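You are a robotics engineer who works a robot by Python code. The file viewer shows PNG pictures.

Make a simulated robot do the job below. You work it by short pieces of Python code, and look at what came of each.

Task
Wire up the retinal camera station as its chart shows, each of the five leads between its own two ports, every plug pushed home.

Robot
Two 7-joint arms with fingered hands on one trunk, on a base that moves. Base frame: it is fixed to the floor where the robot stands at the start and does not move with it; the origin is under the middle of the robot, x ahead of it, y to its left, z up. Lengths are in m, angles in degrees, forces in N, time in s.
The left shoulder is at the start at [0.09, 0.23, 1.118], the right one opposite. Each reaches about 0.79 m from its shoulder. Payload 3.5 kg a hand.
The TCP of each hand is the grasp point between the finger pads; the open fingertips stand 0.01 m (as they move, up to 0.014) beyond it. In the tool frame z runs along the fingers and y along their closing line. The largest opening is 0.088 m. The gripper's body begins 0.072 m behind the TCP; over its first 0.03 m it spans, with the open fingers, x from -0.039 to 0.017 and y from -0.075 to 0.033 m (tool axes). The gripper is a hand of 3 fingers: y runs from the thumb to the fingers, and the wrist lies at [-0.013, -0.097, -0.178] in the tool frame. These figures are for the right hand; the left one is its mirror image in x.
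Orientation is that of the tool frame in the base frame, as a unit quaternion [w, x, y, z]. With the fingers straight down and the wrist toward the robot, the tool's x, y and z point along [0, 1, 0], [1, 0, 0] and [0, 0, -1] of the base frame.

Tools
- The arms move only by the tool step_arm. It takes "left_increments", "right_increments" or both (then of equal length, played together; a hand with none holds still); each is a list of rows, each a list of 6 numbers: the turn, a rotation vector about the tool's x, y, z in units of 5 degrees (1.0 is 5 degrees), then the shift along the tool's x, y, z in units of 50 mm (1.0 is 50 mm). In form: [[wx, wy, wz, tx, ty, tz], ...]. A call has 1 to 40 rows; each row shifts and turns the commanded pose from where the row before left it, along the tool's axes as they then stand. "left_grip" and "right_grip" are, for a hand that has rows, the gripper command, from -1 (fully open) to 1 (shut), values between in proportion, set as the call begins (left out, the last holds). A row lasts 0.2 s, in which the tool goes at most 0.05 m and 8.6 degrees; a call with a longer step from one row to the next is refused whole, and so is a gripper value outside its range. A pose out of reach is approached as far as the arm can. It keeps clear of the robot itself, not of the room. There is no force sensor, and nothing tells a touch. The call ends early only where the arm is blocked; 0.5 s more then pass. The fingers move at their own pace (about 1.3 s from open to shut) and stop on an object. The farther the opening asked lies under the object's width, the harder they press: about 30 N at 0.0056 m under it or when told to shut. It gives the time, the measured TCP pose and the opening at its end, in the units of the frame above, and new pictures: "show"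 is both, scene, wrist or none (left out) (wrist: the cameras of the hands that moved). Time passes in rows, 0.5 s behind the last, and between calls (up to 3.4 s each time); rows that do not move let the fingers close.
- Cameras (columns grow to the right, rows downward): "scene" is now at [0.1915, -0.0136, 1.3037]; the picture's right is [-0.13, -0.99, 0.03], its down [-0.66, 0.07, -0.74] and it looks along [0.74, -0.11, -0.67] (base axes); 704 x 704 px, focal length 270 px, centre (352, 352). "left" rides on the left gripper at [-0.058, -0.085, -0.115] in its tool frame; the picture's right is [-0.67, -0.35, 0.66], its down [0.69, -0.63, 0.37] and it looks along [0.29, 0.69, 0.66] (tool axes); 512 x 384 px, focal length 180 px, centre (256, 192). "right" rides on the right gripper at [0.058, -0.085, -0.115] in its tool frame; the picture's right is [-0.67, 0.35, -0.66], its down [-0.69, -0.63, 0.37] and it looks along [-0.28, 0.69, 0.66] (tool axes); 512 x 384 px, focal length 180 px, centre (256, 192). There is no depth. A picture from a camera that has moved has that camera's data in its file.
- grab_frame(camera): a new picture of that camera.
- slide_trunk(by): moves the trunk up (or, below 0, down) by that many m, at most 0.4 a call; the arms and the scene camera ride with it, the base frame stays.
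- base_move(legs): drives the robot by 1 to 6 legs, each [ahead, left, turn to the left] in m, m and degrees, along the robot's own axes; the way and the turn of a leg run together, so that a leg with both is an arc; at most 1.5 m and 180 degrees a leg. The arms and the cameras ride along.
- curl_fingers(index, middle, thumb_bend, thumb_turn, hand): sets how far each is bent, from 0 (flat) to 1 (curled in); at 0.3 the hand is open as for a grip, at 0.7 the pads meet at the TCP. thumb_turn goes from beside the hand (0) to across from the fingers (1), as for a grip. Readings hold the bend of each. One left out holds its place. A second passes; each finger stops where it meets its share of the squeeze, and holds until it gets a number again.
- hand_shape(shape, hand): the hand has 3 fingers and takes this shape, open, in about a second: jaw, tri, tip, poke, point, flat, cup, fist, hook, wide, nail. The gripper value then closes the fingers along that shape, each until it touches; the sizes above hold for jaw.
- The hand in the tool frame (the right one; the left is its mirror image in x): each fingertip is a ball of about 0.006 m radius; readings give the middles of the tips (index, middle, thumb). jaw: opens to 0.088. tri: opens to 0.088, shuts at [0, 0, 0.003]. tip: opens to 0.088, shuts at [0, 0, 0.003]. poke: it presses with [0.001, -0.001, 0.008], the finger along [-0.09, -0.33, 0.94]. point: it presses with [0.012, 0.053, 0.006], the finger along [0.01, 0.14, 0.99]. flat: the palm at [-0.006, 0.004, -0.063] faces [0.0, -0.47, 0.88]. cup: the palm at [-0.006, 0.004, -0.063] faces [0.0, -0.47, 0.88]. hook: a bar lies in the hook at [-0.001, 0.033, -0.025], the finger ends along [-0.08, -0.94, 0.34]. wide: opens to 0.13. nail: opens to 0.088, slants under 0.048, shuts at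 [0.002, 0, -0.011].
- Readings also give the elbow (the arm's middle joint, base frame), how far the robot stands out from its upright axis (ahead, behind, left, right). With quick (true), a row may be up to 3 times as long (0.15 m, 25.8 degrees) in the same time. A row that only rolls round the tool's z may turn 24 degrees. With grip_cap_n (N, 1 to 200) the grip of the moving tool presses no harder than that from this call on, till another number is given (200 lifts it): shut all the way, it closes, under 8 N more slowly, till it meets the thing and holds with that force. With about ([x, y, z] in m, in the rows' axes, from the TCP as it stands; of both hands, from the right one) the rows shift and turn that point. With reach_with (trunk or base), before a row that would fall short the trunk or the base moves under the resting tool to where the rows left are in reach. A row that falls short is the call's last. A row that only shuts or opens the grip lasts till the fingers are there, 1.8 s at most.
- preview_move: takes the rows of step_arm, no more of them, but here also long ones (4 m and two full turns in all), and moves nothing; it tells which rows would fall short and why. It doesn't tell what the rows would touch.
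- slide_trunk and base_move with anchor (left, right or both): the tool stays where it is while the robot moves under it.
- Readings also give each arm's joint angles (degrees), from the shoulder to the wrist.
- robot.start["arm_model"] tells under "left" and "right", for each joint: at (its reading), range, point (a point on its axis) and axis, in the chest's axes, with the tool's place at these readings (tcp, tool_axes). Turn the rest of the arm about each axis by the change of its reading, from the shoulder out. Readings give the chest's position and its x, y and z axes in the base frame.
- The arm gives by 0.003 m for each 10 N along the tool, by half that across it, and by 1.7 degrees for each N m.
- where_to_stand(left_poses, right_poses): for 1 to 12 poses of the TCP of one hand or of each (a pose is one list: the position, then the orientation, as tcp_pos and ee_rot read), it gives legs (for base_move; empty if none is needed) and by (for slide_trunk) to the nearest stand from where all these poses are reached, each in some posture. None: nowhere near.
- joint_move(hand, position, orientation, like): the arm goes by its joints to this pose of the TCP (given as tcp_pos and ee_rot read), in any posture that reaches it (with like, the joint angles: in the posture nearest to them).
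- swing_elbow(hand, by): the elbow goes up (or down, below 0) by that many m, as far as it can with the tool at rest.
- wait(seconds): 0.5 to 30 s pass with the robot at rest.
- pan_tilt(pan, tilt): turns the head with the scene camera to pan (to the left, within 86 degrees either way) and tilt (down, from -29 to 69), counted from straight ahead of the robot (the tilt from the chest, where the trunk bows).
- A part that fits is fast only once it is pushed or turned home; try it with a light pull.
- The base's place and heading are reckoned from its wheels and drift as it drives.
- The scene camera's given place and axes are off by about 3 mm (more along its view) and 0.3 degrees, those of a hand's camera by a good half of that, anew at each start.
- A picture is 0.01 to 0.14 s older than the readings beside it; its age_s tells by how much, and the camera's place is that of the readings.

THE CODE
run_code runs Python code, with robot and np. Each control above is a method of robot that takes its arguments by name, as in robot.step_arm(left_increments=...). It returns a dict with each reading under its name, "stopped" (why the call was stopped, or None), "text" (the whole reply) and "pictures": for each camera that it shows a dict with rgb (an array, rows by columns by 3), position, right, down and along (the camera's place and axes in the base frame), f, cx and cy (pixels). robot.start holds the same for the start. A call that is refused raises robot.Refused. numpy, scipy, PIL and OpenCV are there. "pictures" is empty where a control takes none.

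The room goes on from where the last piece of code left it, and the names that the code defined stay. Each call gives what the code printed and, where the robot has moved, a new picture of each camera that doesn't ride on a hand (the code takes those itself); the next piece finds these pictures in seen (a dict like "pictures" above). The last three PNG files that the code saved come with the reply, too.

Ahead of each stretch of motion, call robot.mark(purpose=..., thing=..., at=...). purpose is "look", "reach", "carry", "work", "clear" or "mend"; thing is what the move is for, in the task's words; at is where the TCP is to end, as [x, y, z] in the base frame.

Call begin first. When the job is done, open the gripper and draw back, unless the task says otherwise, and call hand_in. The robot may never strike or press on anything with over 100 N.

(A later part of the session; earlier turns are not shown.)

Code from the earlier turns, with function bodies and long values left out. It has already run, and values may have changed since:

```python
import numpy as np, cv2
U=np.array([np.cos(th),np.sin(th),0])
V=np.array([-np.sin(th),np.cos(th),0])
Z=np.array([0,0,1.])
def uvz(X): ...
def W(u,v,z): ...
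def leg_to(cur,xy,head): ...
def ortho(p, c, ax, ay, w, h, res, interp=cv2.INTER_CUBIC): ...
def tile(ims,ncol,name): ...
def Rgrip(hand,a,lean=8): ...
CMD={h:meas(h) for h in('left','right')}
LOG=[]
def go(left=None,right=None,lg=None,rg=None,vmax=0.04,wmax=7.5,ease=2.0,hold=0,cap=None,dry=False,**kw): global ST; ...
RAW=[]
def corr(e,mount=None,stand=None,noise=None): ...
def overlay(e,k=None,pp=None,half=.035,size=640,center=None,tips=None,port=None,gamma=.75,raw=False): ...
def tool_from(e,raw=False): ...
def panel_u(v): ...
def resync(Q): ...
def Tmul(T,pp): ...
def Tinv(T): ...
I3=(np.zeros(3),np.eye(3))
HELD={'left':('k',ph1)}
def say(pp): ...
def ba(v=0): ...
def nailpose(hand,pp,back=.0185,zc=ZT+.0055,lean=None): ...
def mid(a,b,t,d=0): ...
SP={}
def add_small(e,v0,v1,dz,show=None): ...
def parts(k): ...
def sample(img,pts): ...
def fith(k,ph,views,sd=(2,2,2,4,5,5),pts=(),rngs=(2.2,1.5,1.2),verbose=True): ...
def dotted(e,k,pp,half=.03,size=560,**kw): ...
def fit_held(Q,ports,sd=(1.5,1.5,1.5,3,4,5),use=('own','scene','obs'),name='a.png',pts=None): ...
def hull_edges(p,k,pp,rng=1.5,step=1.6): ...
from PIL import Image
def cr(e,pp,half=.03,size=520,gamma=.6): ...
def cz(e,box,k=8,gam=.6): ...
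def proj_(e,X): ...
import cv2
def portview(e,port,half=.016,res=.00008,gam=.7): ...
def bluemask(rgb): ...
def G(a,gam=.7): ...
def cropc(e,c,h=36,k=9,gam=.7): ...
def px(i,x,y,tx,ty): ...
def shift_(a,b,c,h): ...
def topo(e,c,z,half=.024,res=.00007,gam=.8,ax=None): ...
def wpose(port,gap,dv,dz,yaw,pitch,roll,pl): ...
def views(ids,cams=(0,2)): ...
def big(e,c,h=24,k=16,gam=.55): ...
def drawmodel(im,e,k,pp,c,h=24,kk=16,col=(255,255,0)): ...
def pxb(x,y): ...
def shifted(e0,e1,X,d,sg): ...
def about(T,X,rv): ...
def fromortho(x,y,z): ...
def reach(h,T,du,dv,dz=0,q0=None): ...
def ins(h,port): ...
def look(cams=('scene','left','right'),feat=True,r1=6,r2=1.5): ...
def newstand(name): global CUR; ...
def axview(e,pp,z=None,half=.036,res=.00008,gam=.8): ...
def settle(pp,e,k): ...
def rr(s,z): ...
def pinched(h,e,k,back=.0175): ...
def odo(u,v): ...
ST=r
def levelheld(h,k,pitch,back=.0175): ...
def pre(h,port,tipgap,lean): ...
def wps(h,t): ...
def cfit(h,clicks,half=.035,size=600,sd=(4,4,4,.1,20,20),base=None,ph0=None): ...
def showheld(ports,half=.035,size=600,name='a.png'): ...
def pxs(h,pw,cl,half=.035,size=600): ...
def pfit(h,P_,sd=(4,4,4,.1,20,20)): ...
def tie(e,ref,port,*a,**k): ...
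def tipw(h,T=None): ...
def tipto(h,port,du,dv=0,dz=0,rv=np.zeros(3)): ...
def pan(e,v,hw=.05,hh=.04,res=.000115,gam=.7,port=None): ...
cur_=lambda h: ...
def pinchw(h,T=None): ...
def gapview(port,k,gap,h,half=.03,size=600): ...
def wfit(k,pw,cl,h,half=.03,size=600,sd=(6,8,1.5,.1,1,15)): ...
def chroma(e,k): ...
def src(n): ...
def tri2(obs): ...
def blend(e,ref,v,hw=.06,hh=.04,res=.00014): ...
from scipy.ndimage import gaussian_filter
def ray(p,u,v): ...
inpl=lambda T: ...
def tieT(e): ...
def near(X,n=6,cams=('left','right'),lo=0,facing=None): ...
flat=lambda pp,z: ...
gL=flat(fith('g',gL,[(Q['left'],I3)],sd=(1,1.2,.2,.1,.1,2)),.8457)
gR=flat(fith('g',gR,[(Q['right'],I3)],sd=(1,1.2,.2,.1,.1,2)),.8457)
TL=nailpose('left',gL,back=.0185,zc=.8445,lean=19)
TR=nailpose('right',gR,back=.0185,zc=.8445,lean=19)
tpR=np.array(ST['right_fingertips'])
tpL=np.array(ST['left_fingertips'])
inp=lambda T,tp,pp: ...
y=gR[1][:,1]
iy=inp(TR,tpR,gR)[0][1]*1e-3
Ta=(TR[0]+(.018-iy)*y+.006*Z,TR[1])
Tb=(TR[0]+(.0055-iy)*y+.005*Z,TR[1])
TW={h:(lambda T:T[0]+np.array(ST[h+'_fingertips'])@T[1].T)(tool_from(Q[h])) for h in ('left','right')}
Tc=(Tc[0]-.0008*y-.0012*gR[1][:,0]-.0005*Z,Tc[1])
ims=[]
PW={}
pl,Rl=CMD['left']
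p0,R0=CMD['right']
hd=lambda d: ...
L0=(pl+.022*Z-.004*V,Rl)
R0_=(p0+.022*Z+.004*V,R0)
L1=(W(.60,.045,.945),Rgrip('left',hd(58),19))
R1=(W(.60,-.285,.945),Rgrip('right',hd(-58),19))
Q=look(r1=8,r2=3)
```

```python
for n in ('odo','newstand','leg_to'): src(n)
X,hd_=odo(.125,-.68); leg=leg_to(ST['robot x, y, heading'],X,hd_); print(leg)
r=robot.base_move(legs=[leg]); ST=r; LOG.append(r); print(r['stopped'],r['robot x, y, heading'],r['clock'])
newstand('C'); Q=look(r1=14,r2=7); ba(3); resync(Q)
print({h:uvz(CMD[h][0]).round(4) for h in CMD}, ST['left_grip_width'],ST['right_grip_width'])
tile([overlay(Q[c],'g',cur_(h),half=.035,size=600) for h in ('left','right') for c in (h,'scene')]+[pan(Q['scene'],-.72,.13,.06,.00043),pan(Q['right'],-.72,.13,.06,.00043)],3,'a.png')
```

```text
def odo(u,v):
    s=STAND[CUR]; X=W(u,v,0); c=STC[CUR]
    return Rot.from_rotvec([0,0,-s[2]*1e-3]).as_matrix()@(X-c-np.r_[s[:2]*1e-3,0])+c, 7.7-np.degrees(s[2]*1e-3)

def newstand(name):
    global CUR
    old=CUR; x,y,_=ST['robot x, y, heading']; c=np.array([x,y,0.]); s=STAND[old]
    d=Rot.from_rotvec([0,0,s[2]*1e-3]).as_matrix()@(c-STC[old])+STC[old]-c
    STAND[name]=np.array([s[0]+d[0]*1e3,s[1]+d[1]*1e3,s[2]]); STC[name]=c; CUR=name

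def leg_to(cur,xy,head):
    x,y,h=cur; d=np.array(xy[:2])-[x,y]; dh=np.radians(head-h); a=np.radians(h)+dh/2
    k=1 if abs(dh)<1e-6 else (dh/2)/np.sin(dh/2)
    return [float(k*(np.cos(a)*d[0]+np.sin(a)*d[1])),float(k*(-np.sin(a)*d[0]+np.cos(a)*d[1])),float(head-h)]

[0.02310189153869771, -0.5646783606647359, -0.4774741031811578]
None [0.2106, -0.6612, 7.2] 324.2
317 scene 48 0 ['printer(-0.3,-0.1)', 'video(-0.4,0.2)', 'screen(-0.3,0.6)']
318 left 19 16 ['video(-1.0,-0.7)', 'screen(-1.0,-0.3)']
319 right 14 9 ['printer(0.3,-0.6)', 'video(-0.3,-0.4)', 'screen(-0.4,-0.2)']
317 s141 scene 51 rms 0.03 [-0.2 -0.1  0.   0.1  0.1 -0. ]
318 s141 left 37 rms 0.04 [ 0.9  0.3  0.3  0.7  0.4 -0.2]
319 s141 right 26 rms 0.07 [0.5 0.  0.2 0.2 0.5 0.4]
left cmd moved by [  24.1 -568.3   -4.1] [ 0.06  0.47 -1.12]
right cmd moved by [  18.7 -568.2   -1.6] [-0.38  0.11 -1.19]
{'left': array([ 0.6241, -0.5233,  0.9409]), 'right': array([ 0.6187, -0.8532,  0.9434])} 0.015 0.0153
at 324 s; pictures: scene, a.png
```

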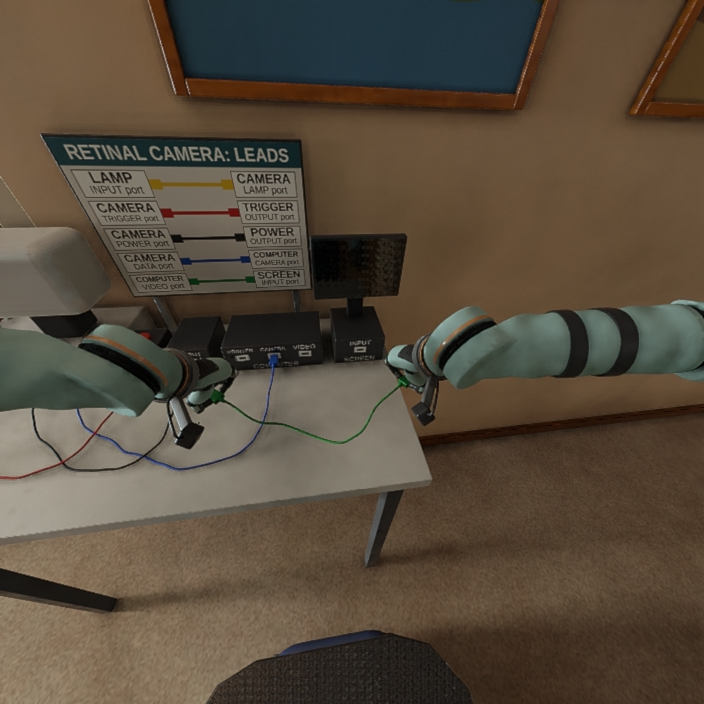

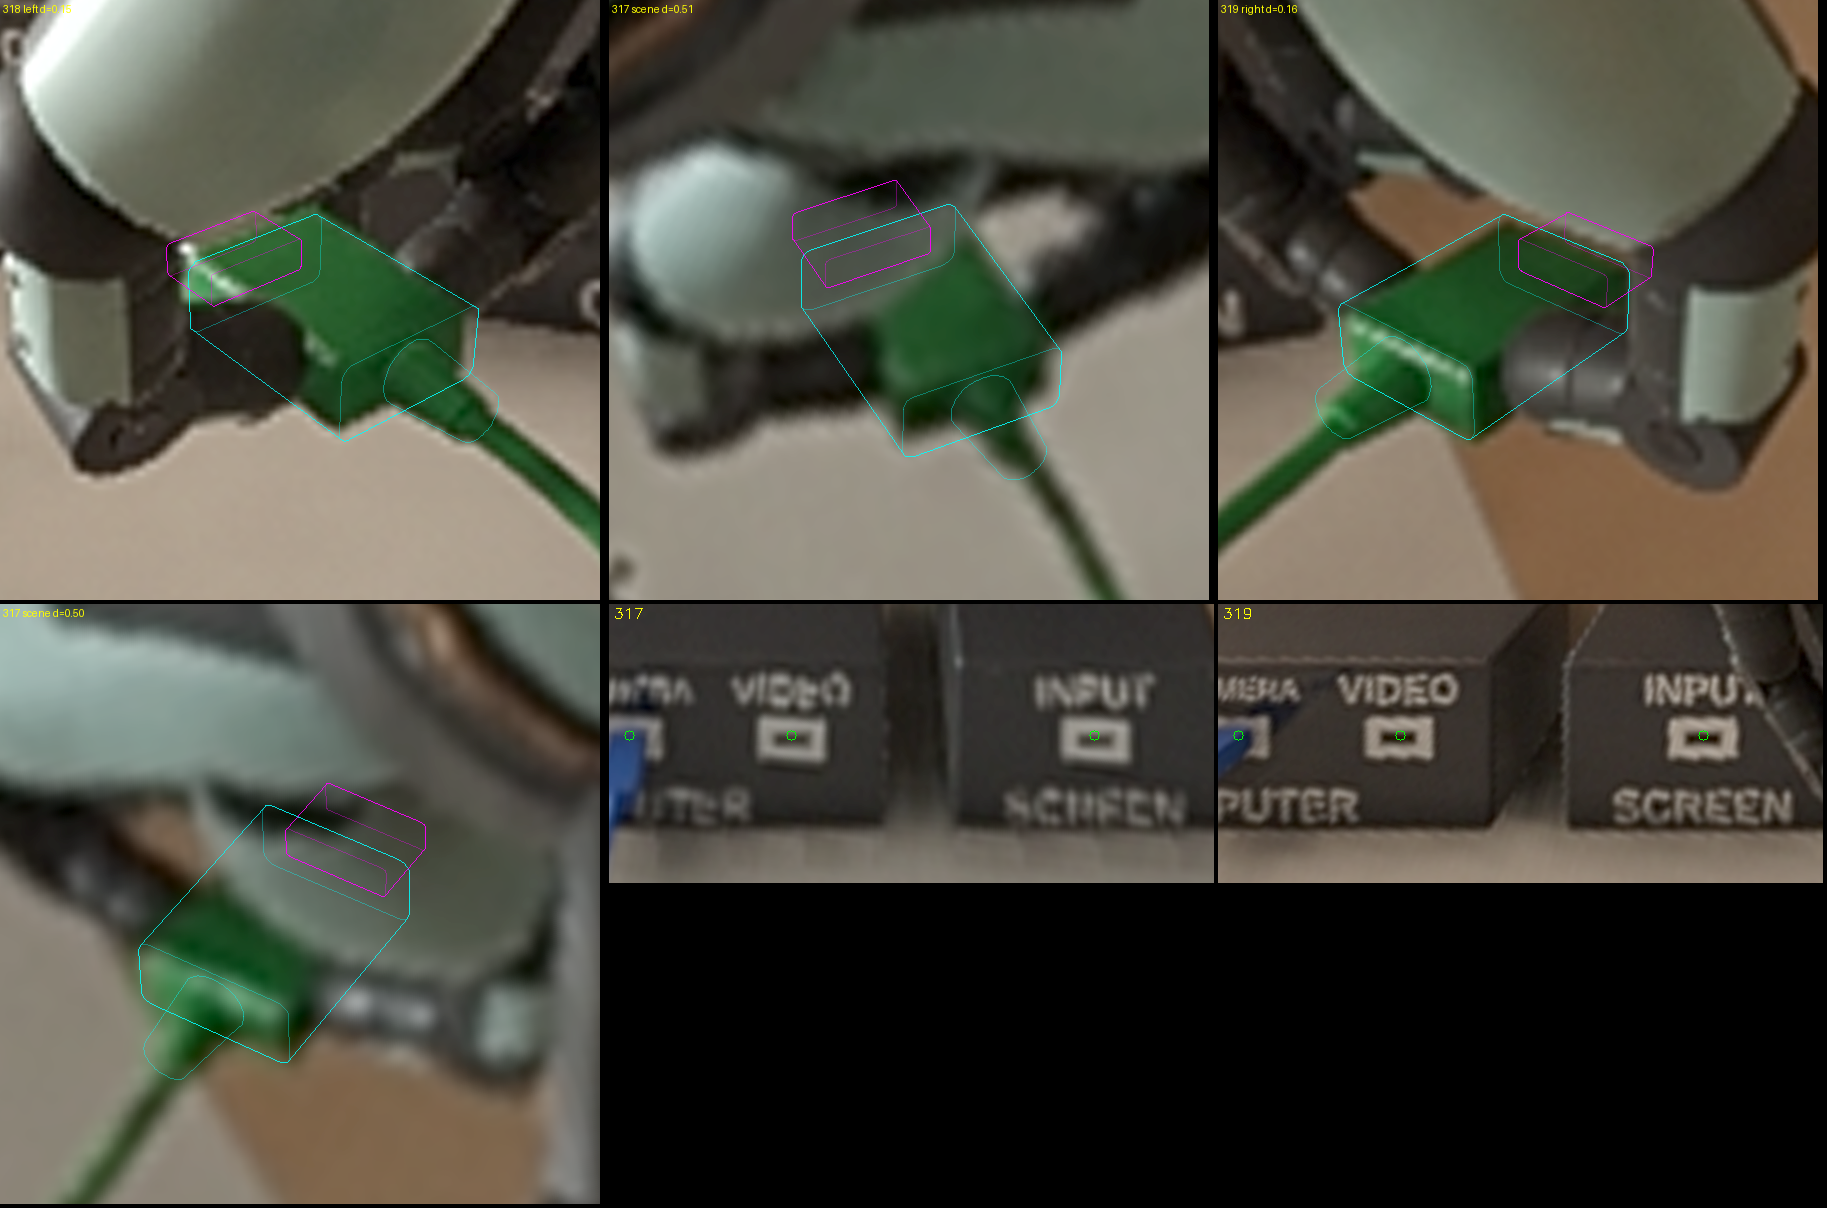

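```python
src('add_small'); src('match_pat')
for h in ('left','right'):
    k,ph=HELD[h]; T=tool_from(Q[h])
    ph=fith('g',ph,[(Q[h],T),(Q['scene'],T)],sd=(1.5,1.5,1.5,3,5,3)); ph=fith('g',ph,[(Q[h],T),(Q['scene'],T)],sd=(1.5,1.5,1.5,3,5,3)); HELD[h]=(k,ph); say(Tmul(T,ph))
    print('   tips in plug frame',np.round((np.array(ST[h+'_fingertips'])[[0,2]]-ph[0])@ph[1]*1e3,1).tolist())
TqL=pre('left','video',.018,18); TqR=pre('right','screen',.018,18)
pl,Rl=CMD['left']; p0,R0=CMD['right']
lw=[(W(.665,-.615,.937),mid(CMD['left'],TqL,.5)[1]),(W(.71,-.664,.905),mid(CMD['left'],TqL,.93)[1]),TqL]
rw=[(W(.665,-.83,.93),mid(CMD['right'],TqR,.5)[1]),(W(.71,-.805,.90),mid(CMD['right'],TqR,.93)[1]),TqR]
go(left=lw+[ins('left','video')],right=rw+[ins('right','screen')],dry=True)
tile([overlay(Q[c],'g',cur_(h),half=.035,size=600) for h in ('left','right') for c in (h,'scene')]+[pan(RAW[103],-.80,.06,.04,.0002),pan(Q['right'],-.80,.06,.04,.0002)],3,'a.png')
```

```text
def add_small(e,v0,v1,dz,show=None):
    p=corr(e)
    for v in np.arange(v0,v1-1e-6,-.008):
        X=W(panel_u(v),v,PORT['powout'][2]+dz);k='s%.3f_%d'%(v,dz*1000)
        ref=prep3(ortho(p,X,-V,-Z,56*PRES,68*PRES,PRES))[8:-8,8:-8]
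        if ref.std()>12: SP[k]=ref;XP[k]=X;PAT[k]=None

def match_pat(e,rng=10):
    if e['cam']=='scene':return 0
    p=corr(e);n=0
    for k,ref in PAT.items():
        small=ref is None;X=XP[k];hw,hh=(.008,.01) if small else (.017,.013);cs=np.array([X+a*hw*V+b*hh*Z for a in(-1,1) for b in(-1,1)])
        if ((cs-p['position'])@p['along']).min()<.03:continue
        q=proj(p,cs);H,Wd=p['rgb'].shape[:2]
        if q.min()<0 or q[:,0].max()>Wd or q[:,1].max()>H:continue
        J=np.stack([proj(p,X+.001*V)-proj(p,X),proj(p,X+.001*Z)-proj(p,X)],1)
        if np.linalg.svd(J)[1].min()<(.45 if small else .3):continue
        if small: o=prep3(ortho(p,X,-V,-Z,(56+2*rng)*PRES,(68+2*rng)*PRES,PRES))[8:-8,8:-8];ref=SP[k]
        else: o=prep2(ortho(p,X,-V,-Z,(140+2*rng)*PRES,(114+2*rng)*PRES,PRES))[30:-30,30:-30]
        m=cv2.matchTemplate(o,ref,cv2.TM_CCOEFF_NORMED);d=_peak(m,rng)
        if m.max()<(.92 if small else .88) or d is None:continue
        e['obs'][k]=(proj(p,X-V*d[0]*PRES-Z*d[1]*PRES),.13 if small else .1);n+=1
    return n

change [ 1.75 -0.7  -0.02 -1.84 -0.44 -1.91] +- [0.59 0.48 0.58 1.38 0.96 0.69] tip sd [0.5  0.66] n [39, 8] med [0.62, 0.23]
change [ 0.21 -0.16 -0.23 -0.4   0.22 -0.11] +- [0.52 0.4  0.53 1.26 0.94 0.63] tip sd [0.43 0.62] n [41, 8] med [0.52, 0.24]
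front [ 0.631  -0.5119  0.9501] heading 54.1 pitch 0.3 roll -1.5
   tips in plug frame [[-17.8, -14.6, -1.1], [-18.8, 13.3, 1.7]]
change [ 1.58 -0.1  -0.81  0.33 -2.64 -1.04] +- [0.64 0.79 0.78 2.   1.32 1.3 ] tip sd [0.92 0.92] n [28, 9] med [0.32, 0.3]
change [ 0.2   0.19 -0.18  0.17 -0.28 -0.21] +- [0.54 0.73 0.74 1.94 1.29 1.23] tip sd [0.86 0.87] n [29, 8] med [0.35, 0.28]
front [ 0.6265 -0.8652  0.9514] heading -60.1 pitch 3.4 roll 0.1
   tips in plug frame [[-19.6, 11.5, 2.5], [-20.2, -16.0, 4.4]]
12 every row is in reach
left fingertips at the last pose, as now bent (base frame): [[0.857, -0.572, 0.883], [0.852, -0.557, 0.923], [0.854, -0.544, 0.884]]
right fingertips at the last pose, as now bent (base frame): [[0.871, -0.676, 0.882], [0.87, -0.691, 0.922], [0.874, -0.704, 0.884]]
at 324 s; pictures: scene, a.png
```

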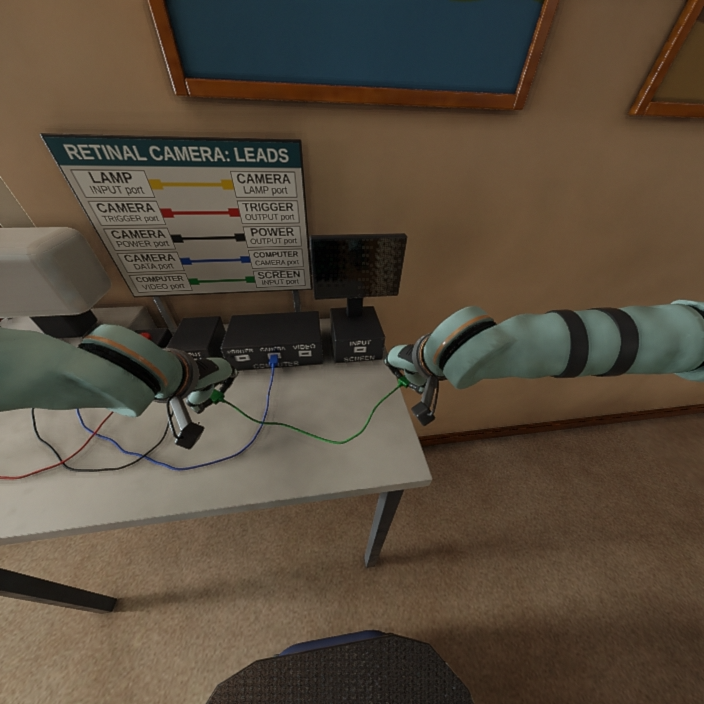

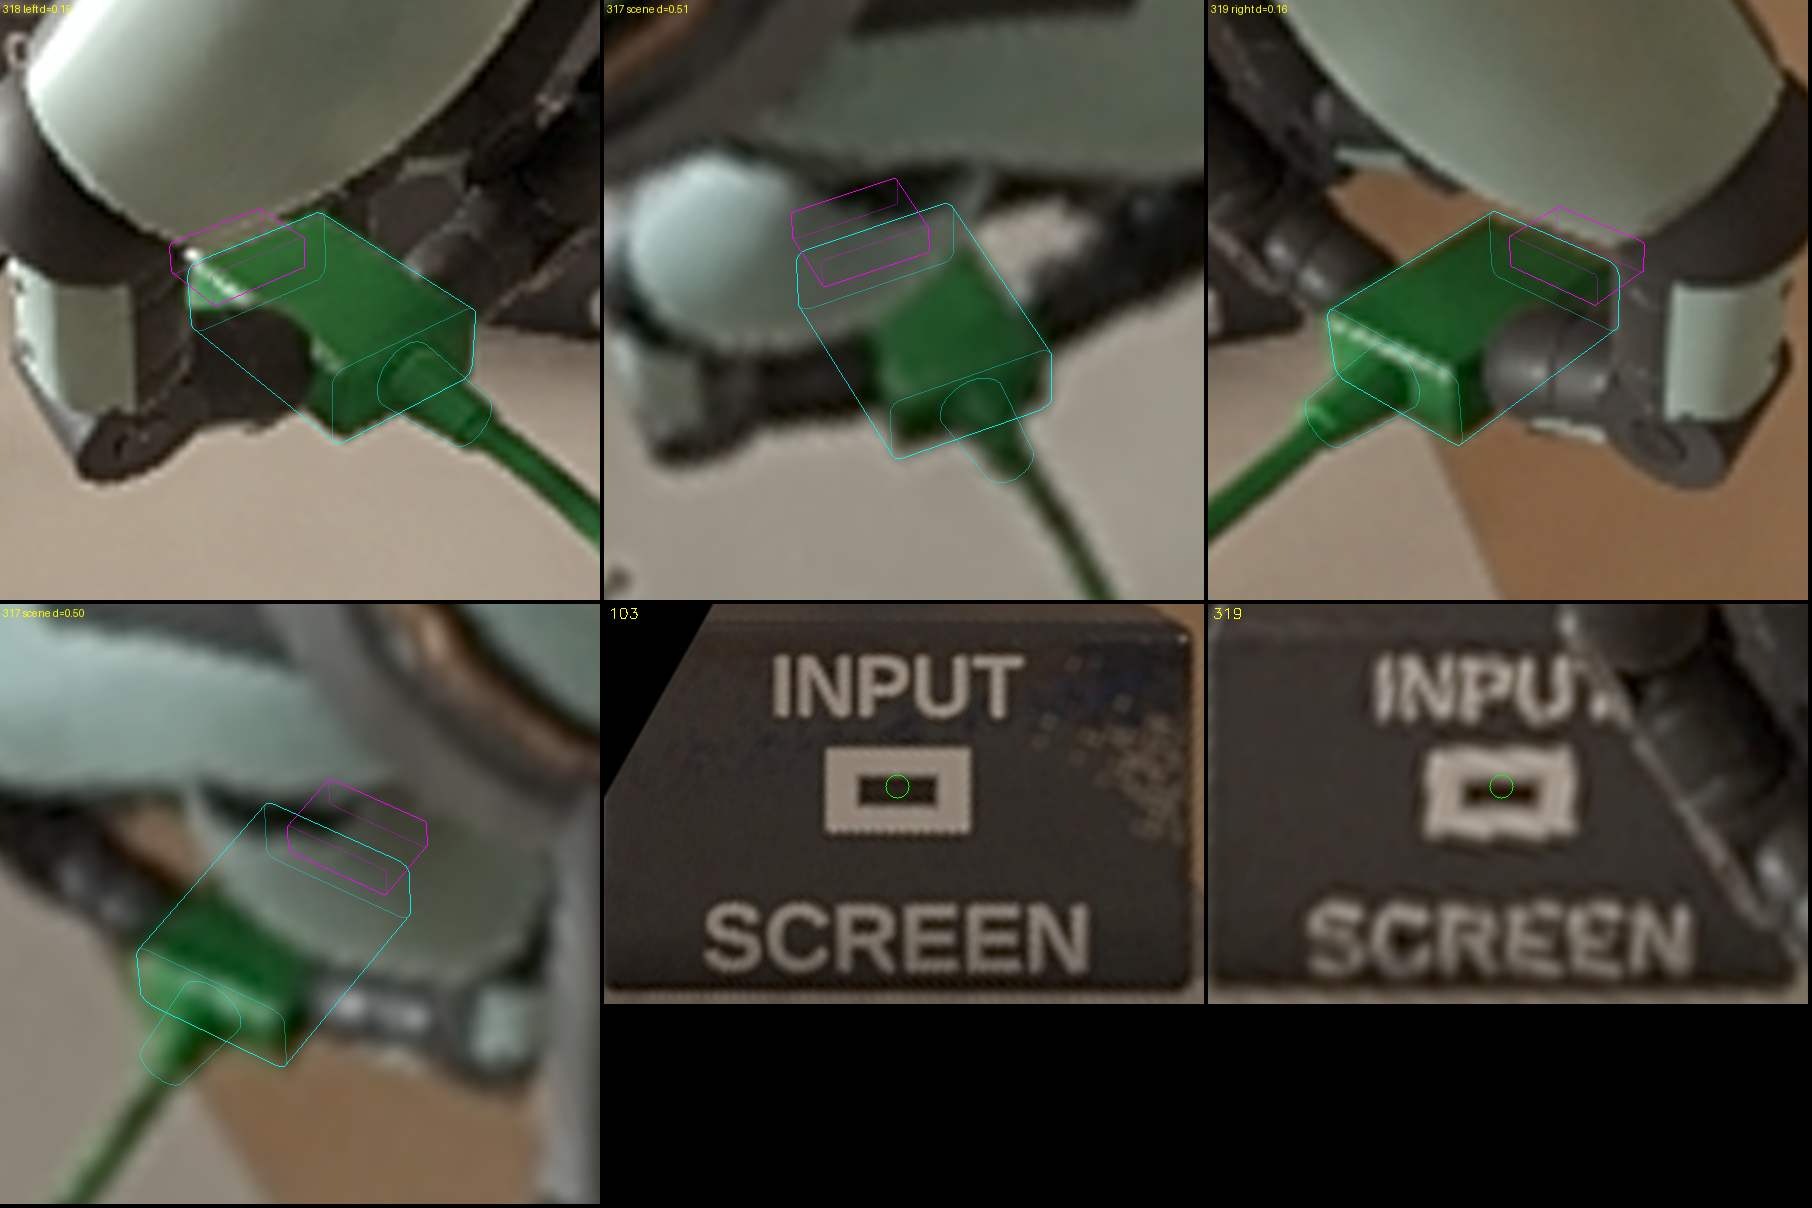

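```python
n0=len(SP); add_small(RAW[103],-.782,-.822,.021); add_small(RAW[103],-.766,-.834,-.029); print(len(SP)-n0, panel_u(-.8))
go(left=lw,right=rw,vmax=.022,wmax=6)
Q=look(r1=8,r2=3); ba(2)
showheld({'left':'video','right':'screen'},half=.035)
tile([G(Q['left']['raw']['rgb']).resize((900,675),Image.BICUBIC),G(Q['right']['raw']['rgb']).resize((900,675),Image.BICUBIC)],2,'b.png')
```

```text
15 0.7872431856786682
left uvz [ 0.7478 -0.668   0.8747] err [0.6 1.8 1.2] rot [-0.  -0.4  0.2] w 0.0144 q [ 96  42 -86  76 117 -43 -35]
right uvz [ 0.7437 -0.8008  0.876 ] err [-1.9 -1.3  1.6] rot [-0.1 -0.5 -0.1] w 0.0142 q [ 82  51 -67  78 122 -59 -47]
t 327.5 stopped None
320 scene 48 0 []
321 left 0 3 []
322 right 4 2 []
321 s142 left 3 rms 0.05 [-0.1 -0.8  0.6 -0.4 -0.3 -0.5]
322 s142 right 6 rms 0.02 [ 0.2  0.2  0.3  0.7  0.2 -0.2]
left tip-port mm [-18.13   0.49   1.13] yaw 0.0 pitch -0.2 roll -1.9
   tips in plug frame [[-18.9, -14.0, -0.5], [-19.9, 13.5, 0.9]]
right tip-port mm [-18.62  -1.76   1.23] yaw -0.0 pitch 2.5 roll 0.3
   tips in plug frame [[-19.6, 11.5, 2.5], [-20.2, -15.9, 2.6]]
at 328 s; pictures: scene, a.png, b.png
```

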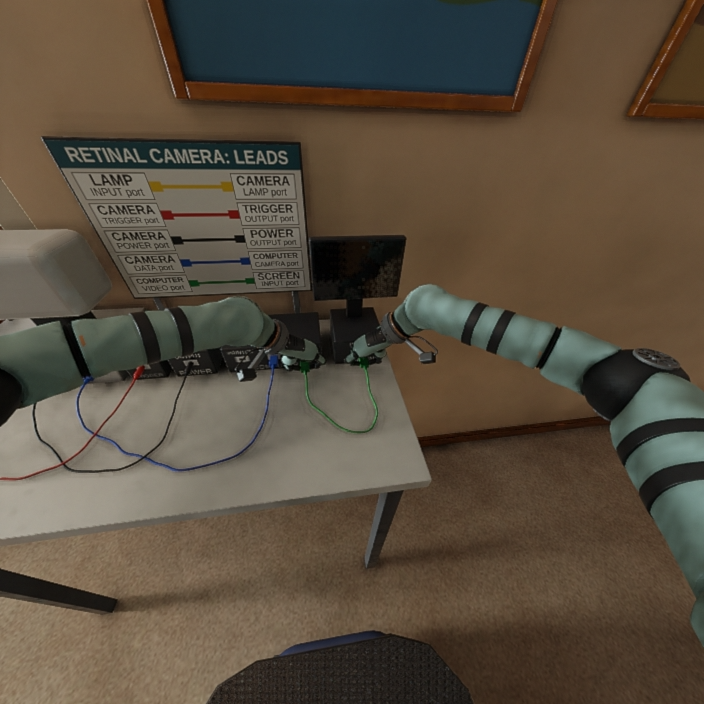

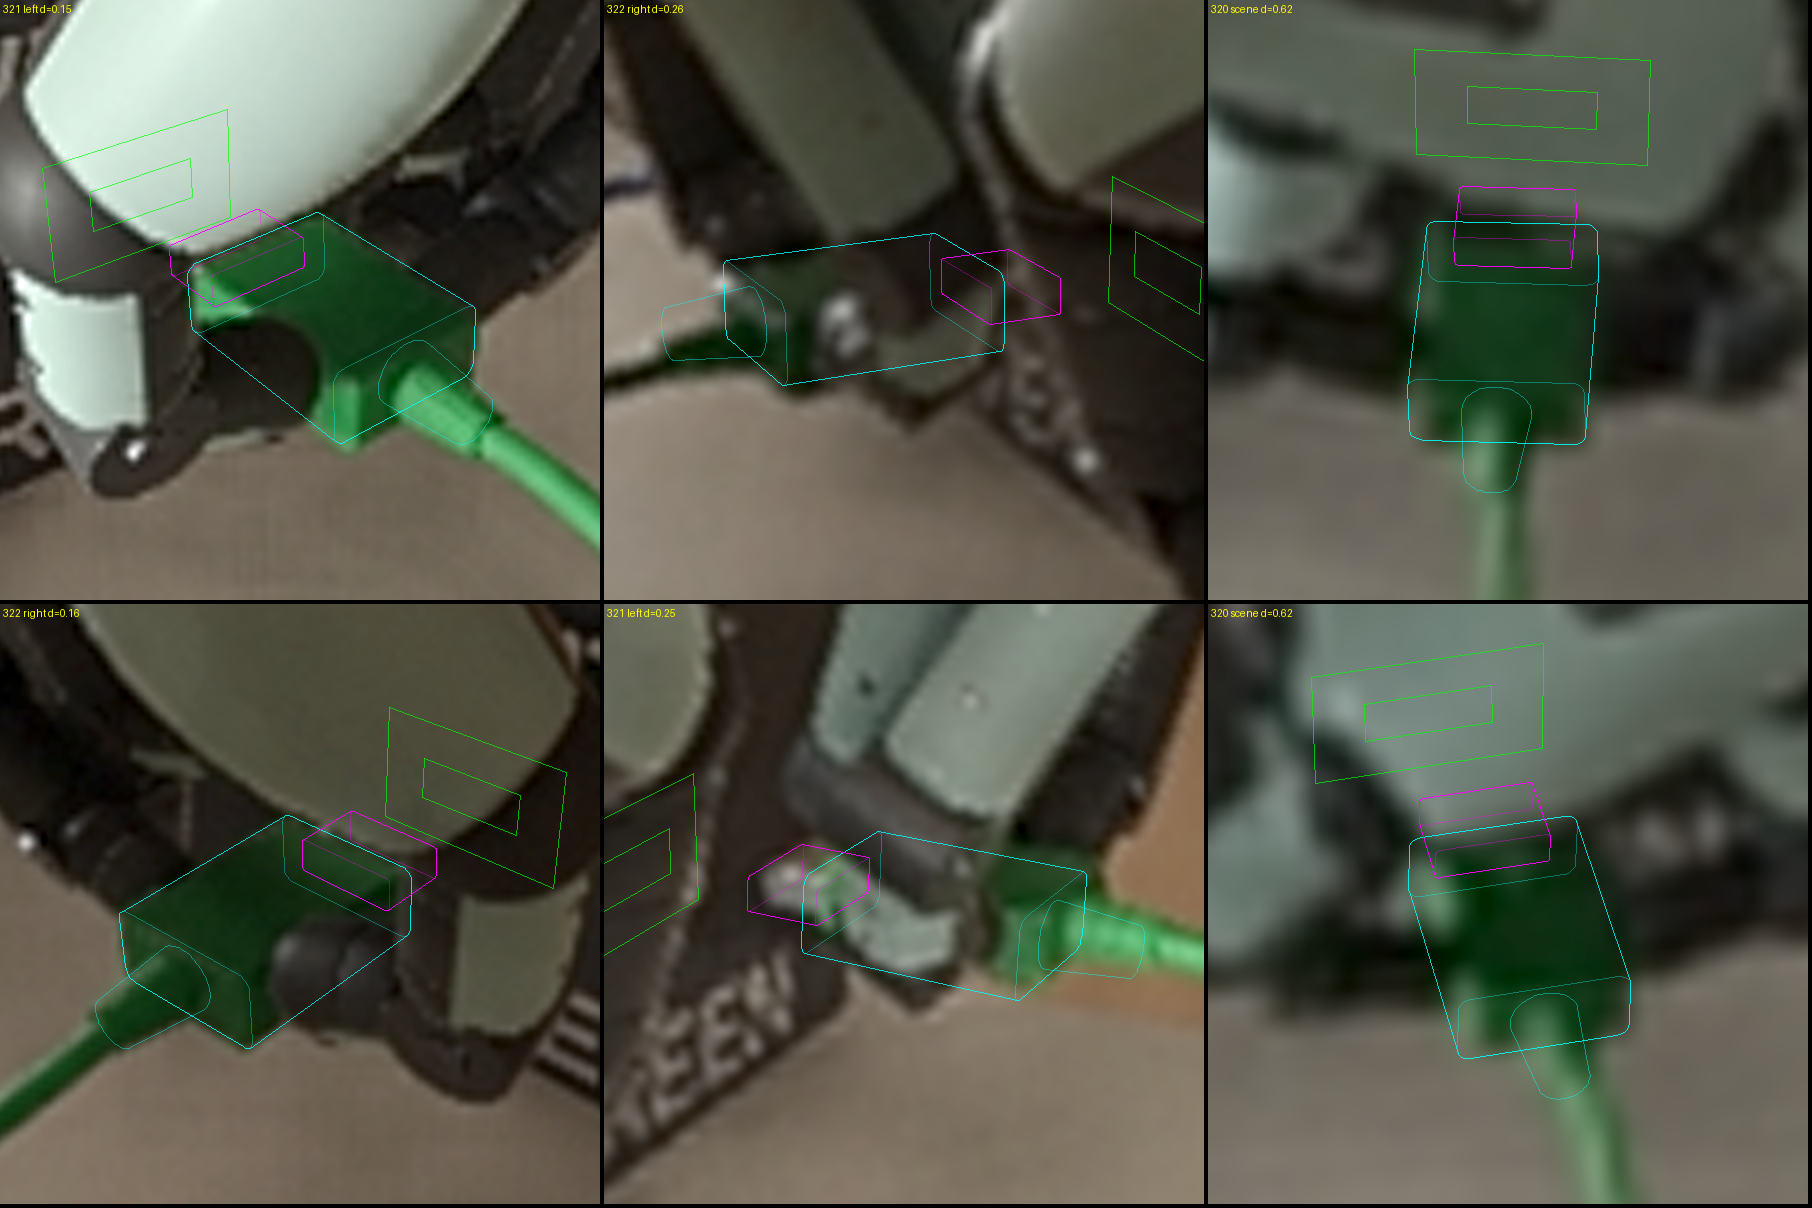

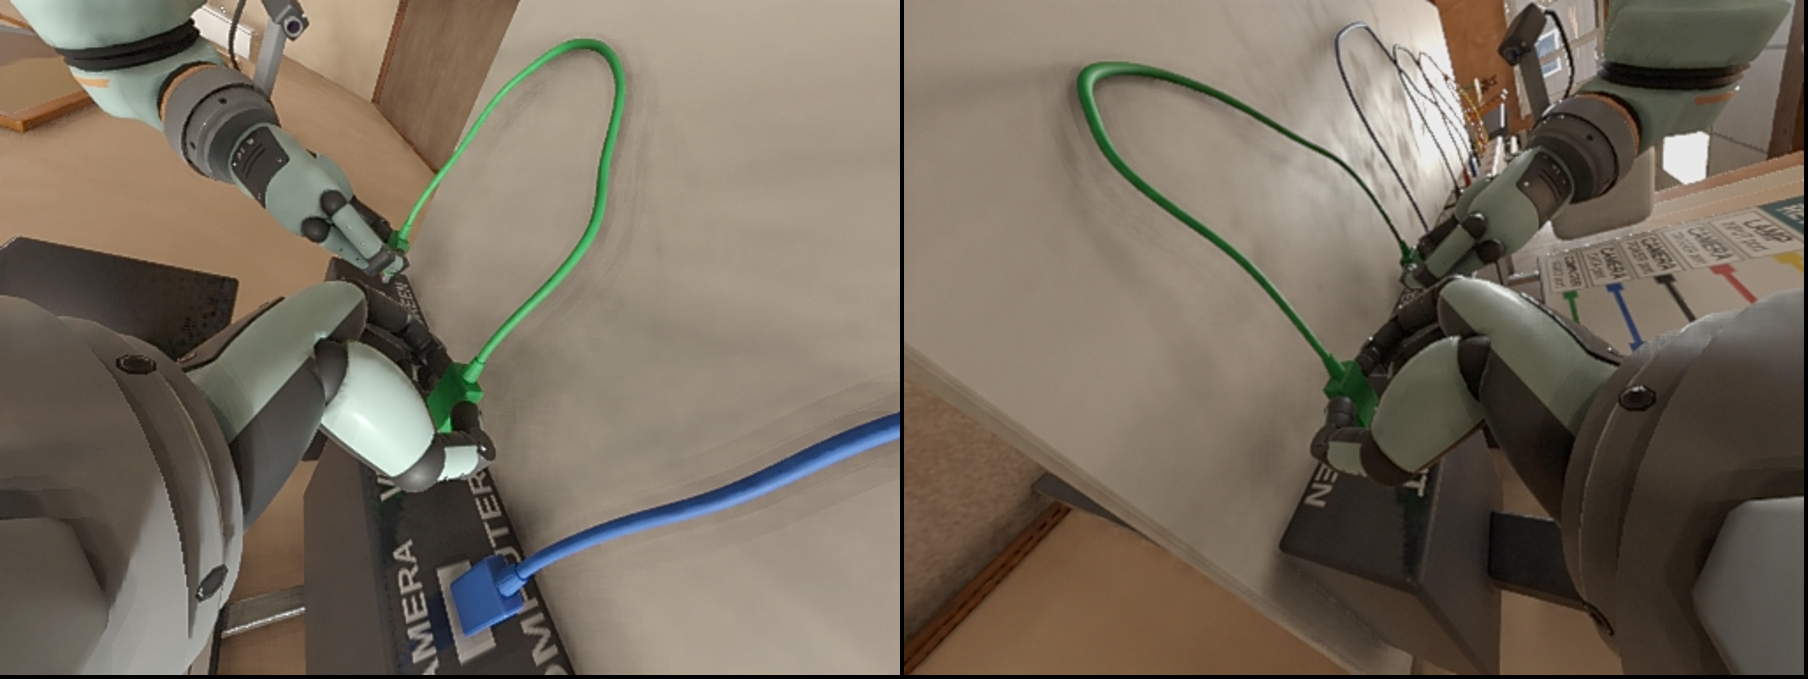

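```python
def pan2(e,v,hw=.06,hh=.04,res=.00014,gam=.7):
    X=W(panel_u(v),v,.879); a=np.array(G(ortho(corr(e),X,-V,-Z,2*hw,2*hh,res),gam)); return a
def blend2(e,ref,v,hw=.06,hh=.04,res=.00014):
    f=lambda x:np.clip(128+(x-gaussian_filter(x,25))*2.0,0,255)
    a=pan2(e,v,hw,hh,res).mean(-1); b=pan2(ref,v,hw,hh,res).mean(-1)
    im=np.stack([f(a),f(b),f(b)],-1).astype(np.uint8).copy(); cv2.putText(im,'%d/%d'%(e['id'],ref['id']),(4,14),0,.5,(255,255,0),1); return Image.fromarray(im)
print(list(Q['left']['obs']),list(Q['right']['obs']))
tile([blend2(Q['left'],RAW[318],-.64),blend2(Q['left'],RAW[319],-.64),blend2(Q['left'],RAW[152],-.64),blend2(Q['right'],RAW[103],-.81),blend2(Q['left'],RAW[103],-.81),blend2(RAW[318],RAW[103],-.81)],2,'b.png')
```

```text
['s-0.581_-29', 's-0.621_-29', 's-0.629_-29'] [('c', 3, 2), ('c', 3, 3), ('c', 3, 4), ('c', 3, 5), 's-0.822_-29', 's-0.830_-29']
at 328 s; pictures: b.png
```

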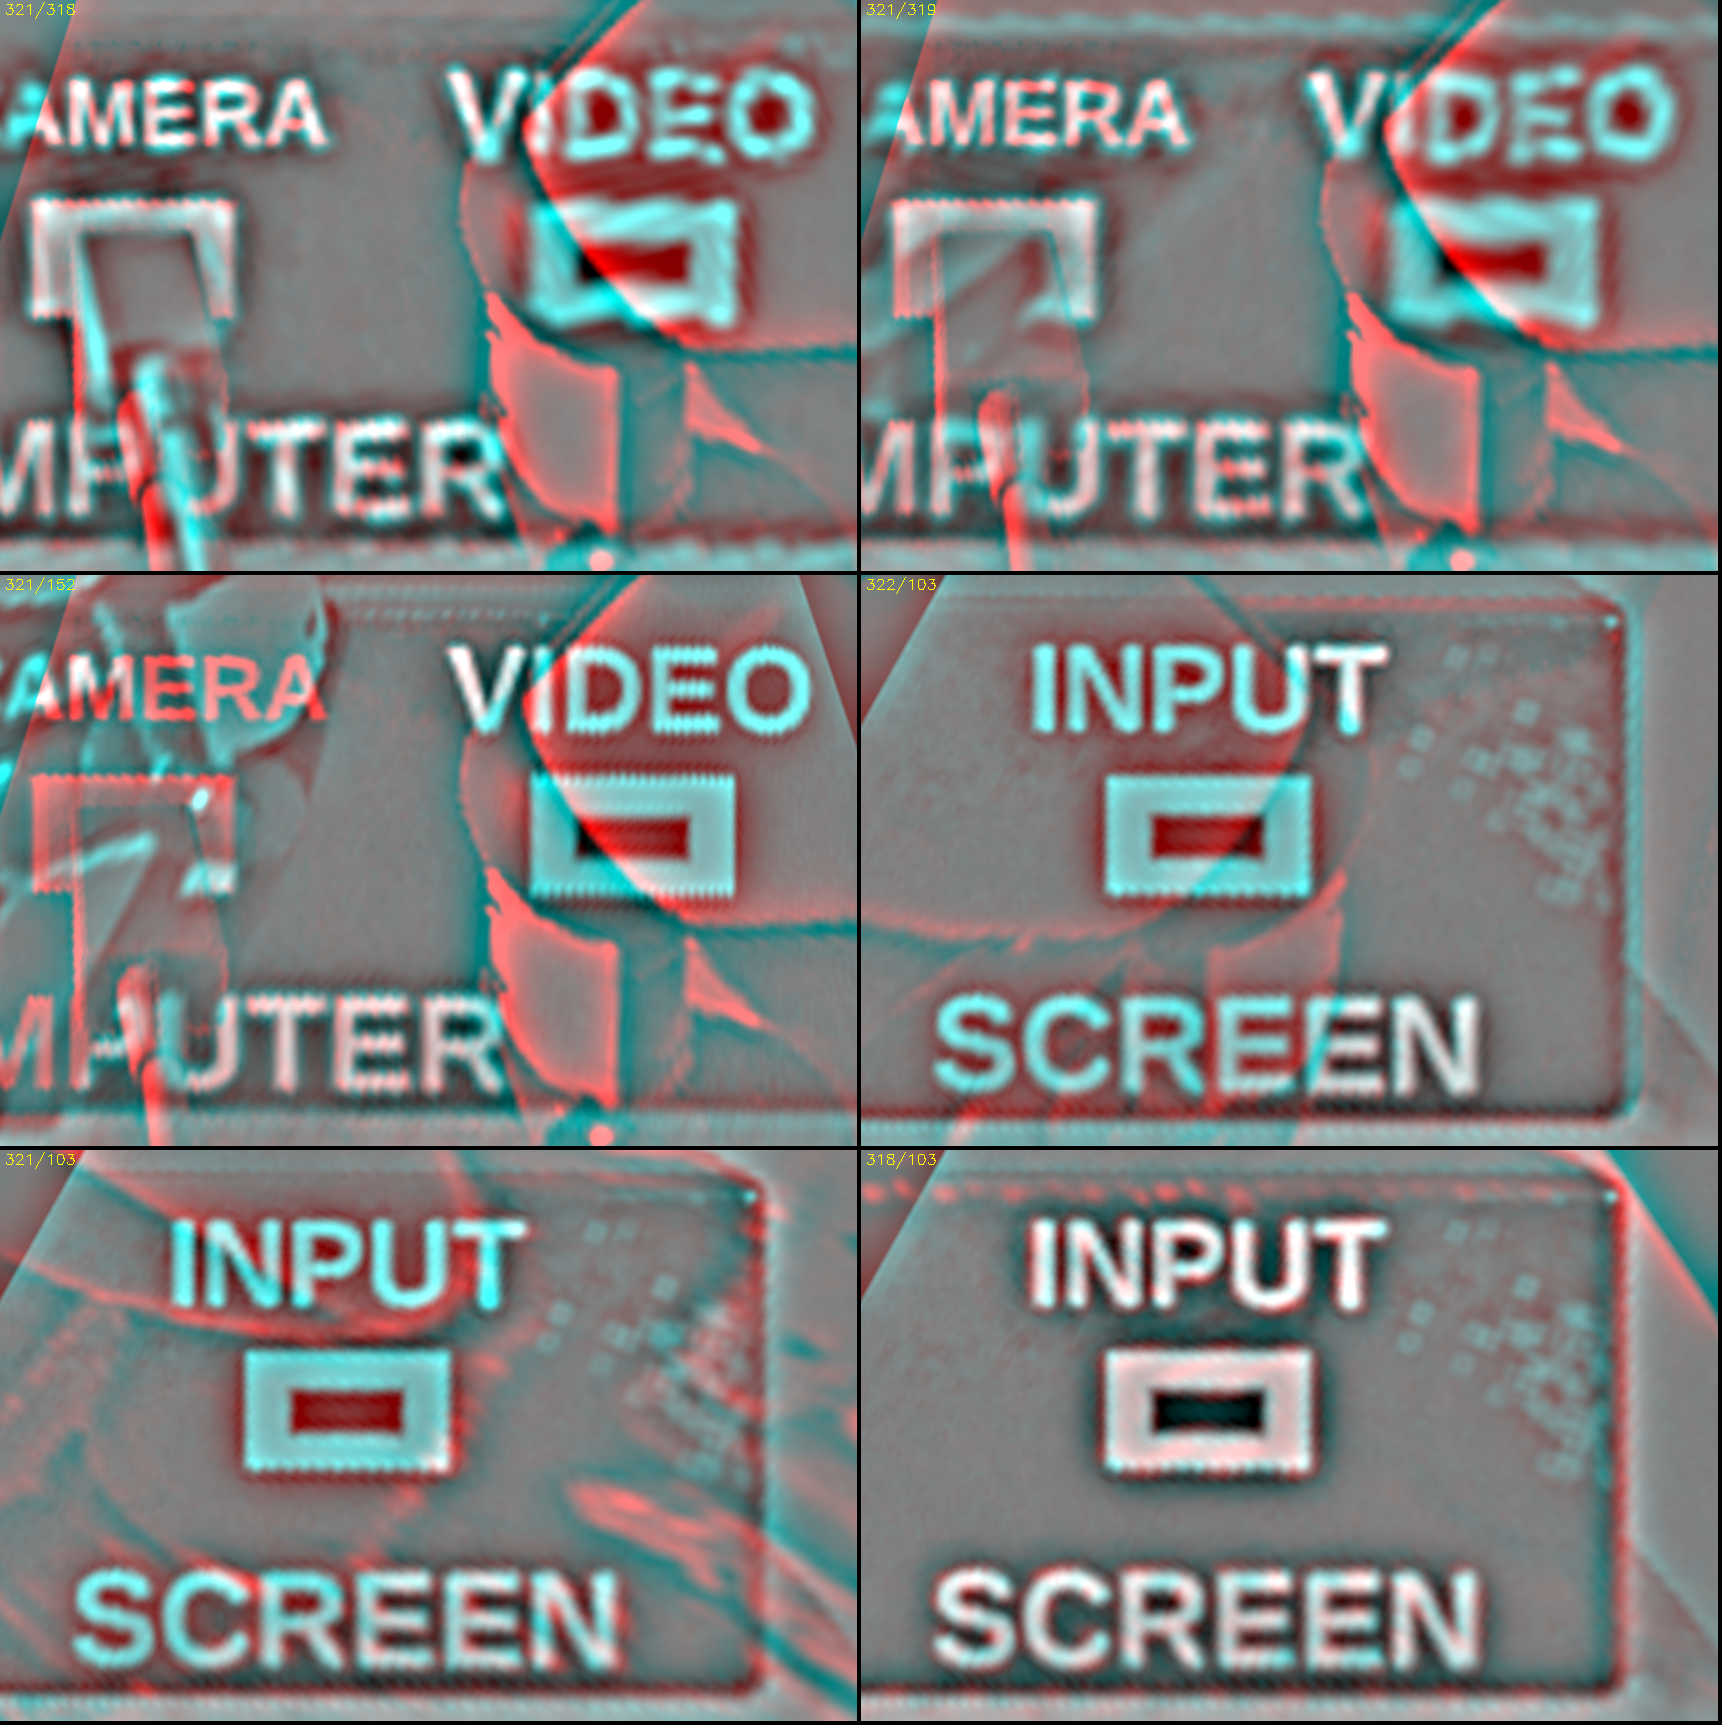

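```python
add_small(RAW[321],-.598,-.622,.021)
out=fit_held(Q,{'left':'video','right':'screen'},sd=(1.5,1.5,1.5,3,5,4),name='a.png')
out=fit_held(Q,{'left':'video','right':'screen'},sd=(1.5,1.5,1.5,3,5,4),name='a.png')
ims=[]
for h in ('left','right'):
    o='left' if h=='right' else 'right'
    ims+=[overlay(Q[c],'g',cur_(h),half=.03,size=600,raw=True,gamma=.45) for c in (h,o,'scene')]
tile(ims,3,'b.png')
```

```text
change [ -0.52   0.81   2.08   5.59 -10.07   6.56] +- [0.48 0.42 0.45 1.31 0.89 0.95] tip sd [0.48 0.5 ] n [47, 8, 0] med [0.45, 0.45, 0]
left tip-port mm [-18.84   2.36   4.78] yaw 6.5 pitch 10.0 roll 3.1
change [-1.35 -1.15  1.94 -1.45 -2.01  1.8 ] +- [0.2  0.47 0.37 1.38 0.77 0.98] tip sd [0.61 0.48] n [9, 7, 26] med [0.53, 0.68, 0.51]
right tip-port mm [-20.08  -2.64   3.42] yaw 1.8 pitch 4.5 roll -1.2
change [ 0.    0.16  0.16  1.02 -0.8   0.89] +- [0.37 0.47 0.48 1.21 0.84 0.87] tip sd [0.52 0.53] n [41, 9, 0] med [0.5, 0.39, 0]
left tip-port mm [-18.92   2.64   5.07] yaw 7.4 pitch 10.9 roll 4.0
change [-0.01  0.05 -0.11 -0.59  0.37  0.45] +- [0.24 0.56 0.4  1.45 0.78 1.07] tip sd [0.72 0.52] n [8, 6, 25] med [0.31, 0.74, 0.36]
right tip-port mm [-20.08  -2.51   3.25] yaw 2.3 pitch 4.2 roll -1.9
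at 328 s; pictures: a.png, b.png
```

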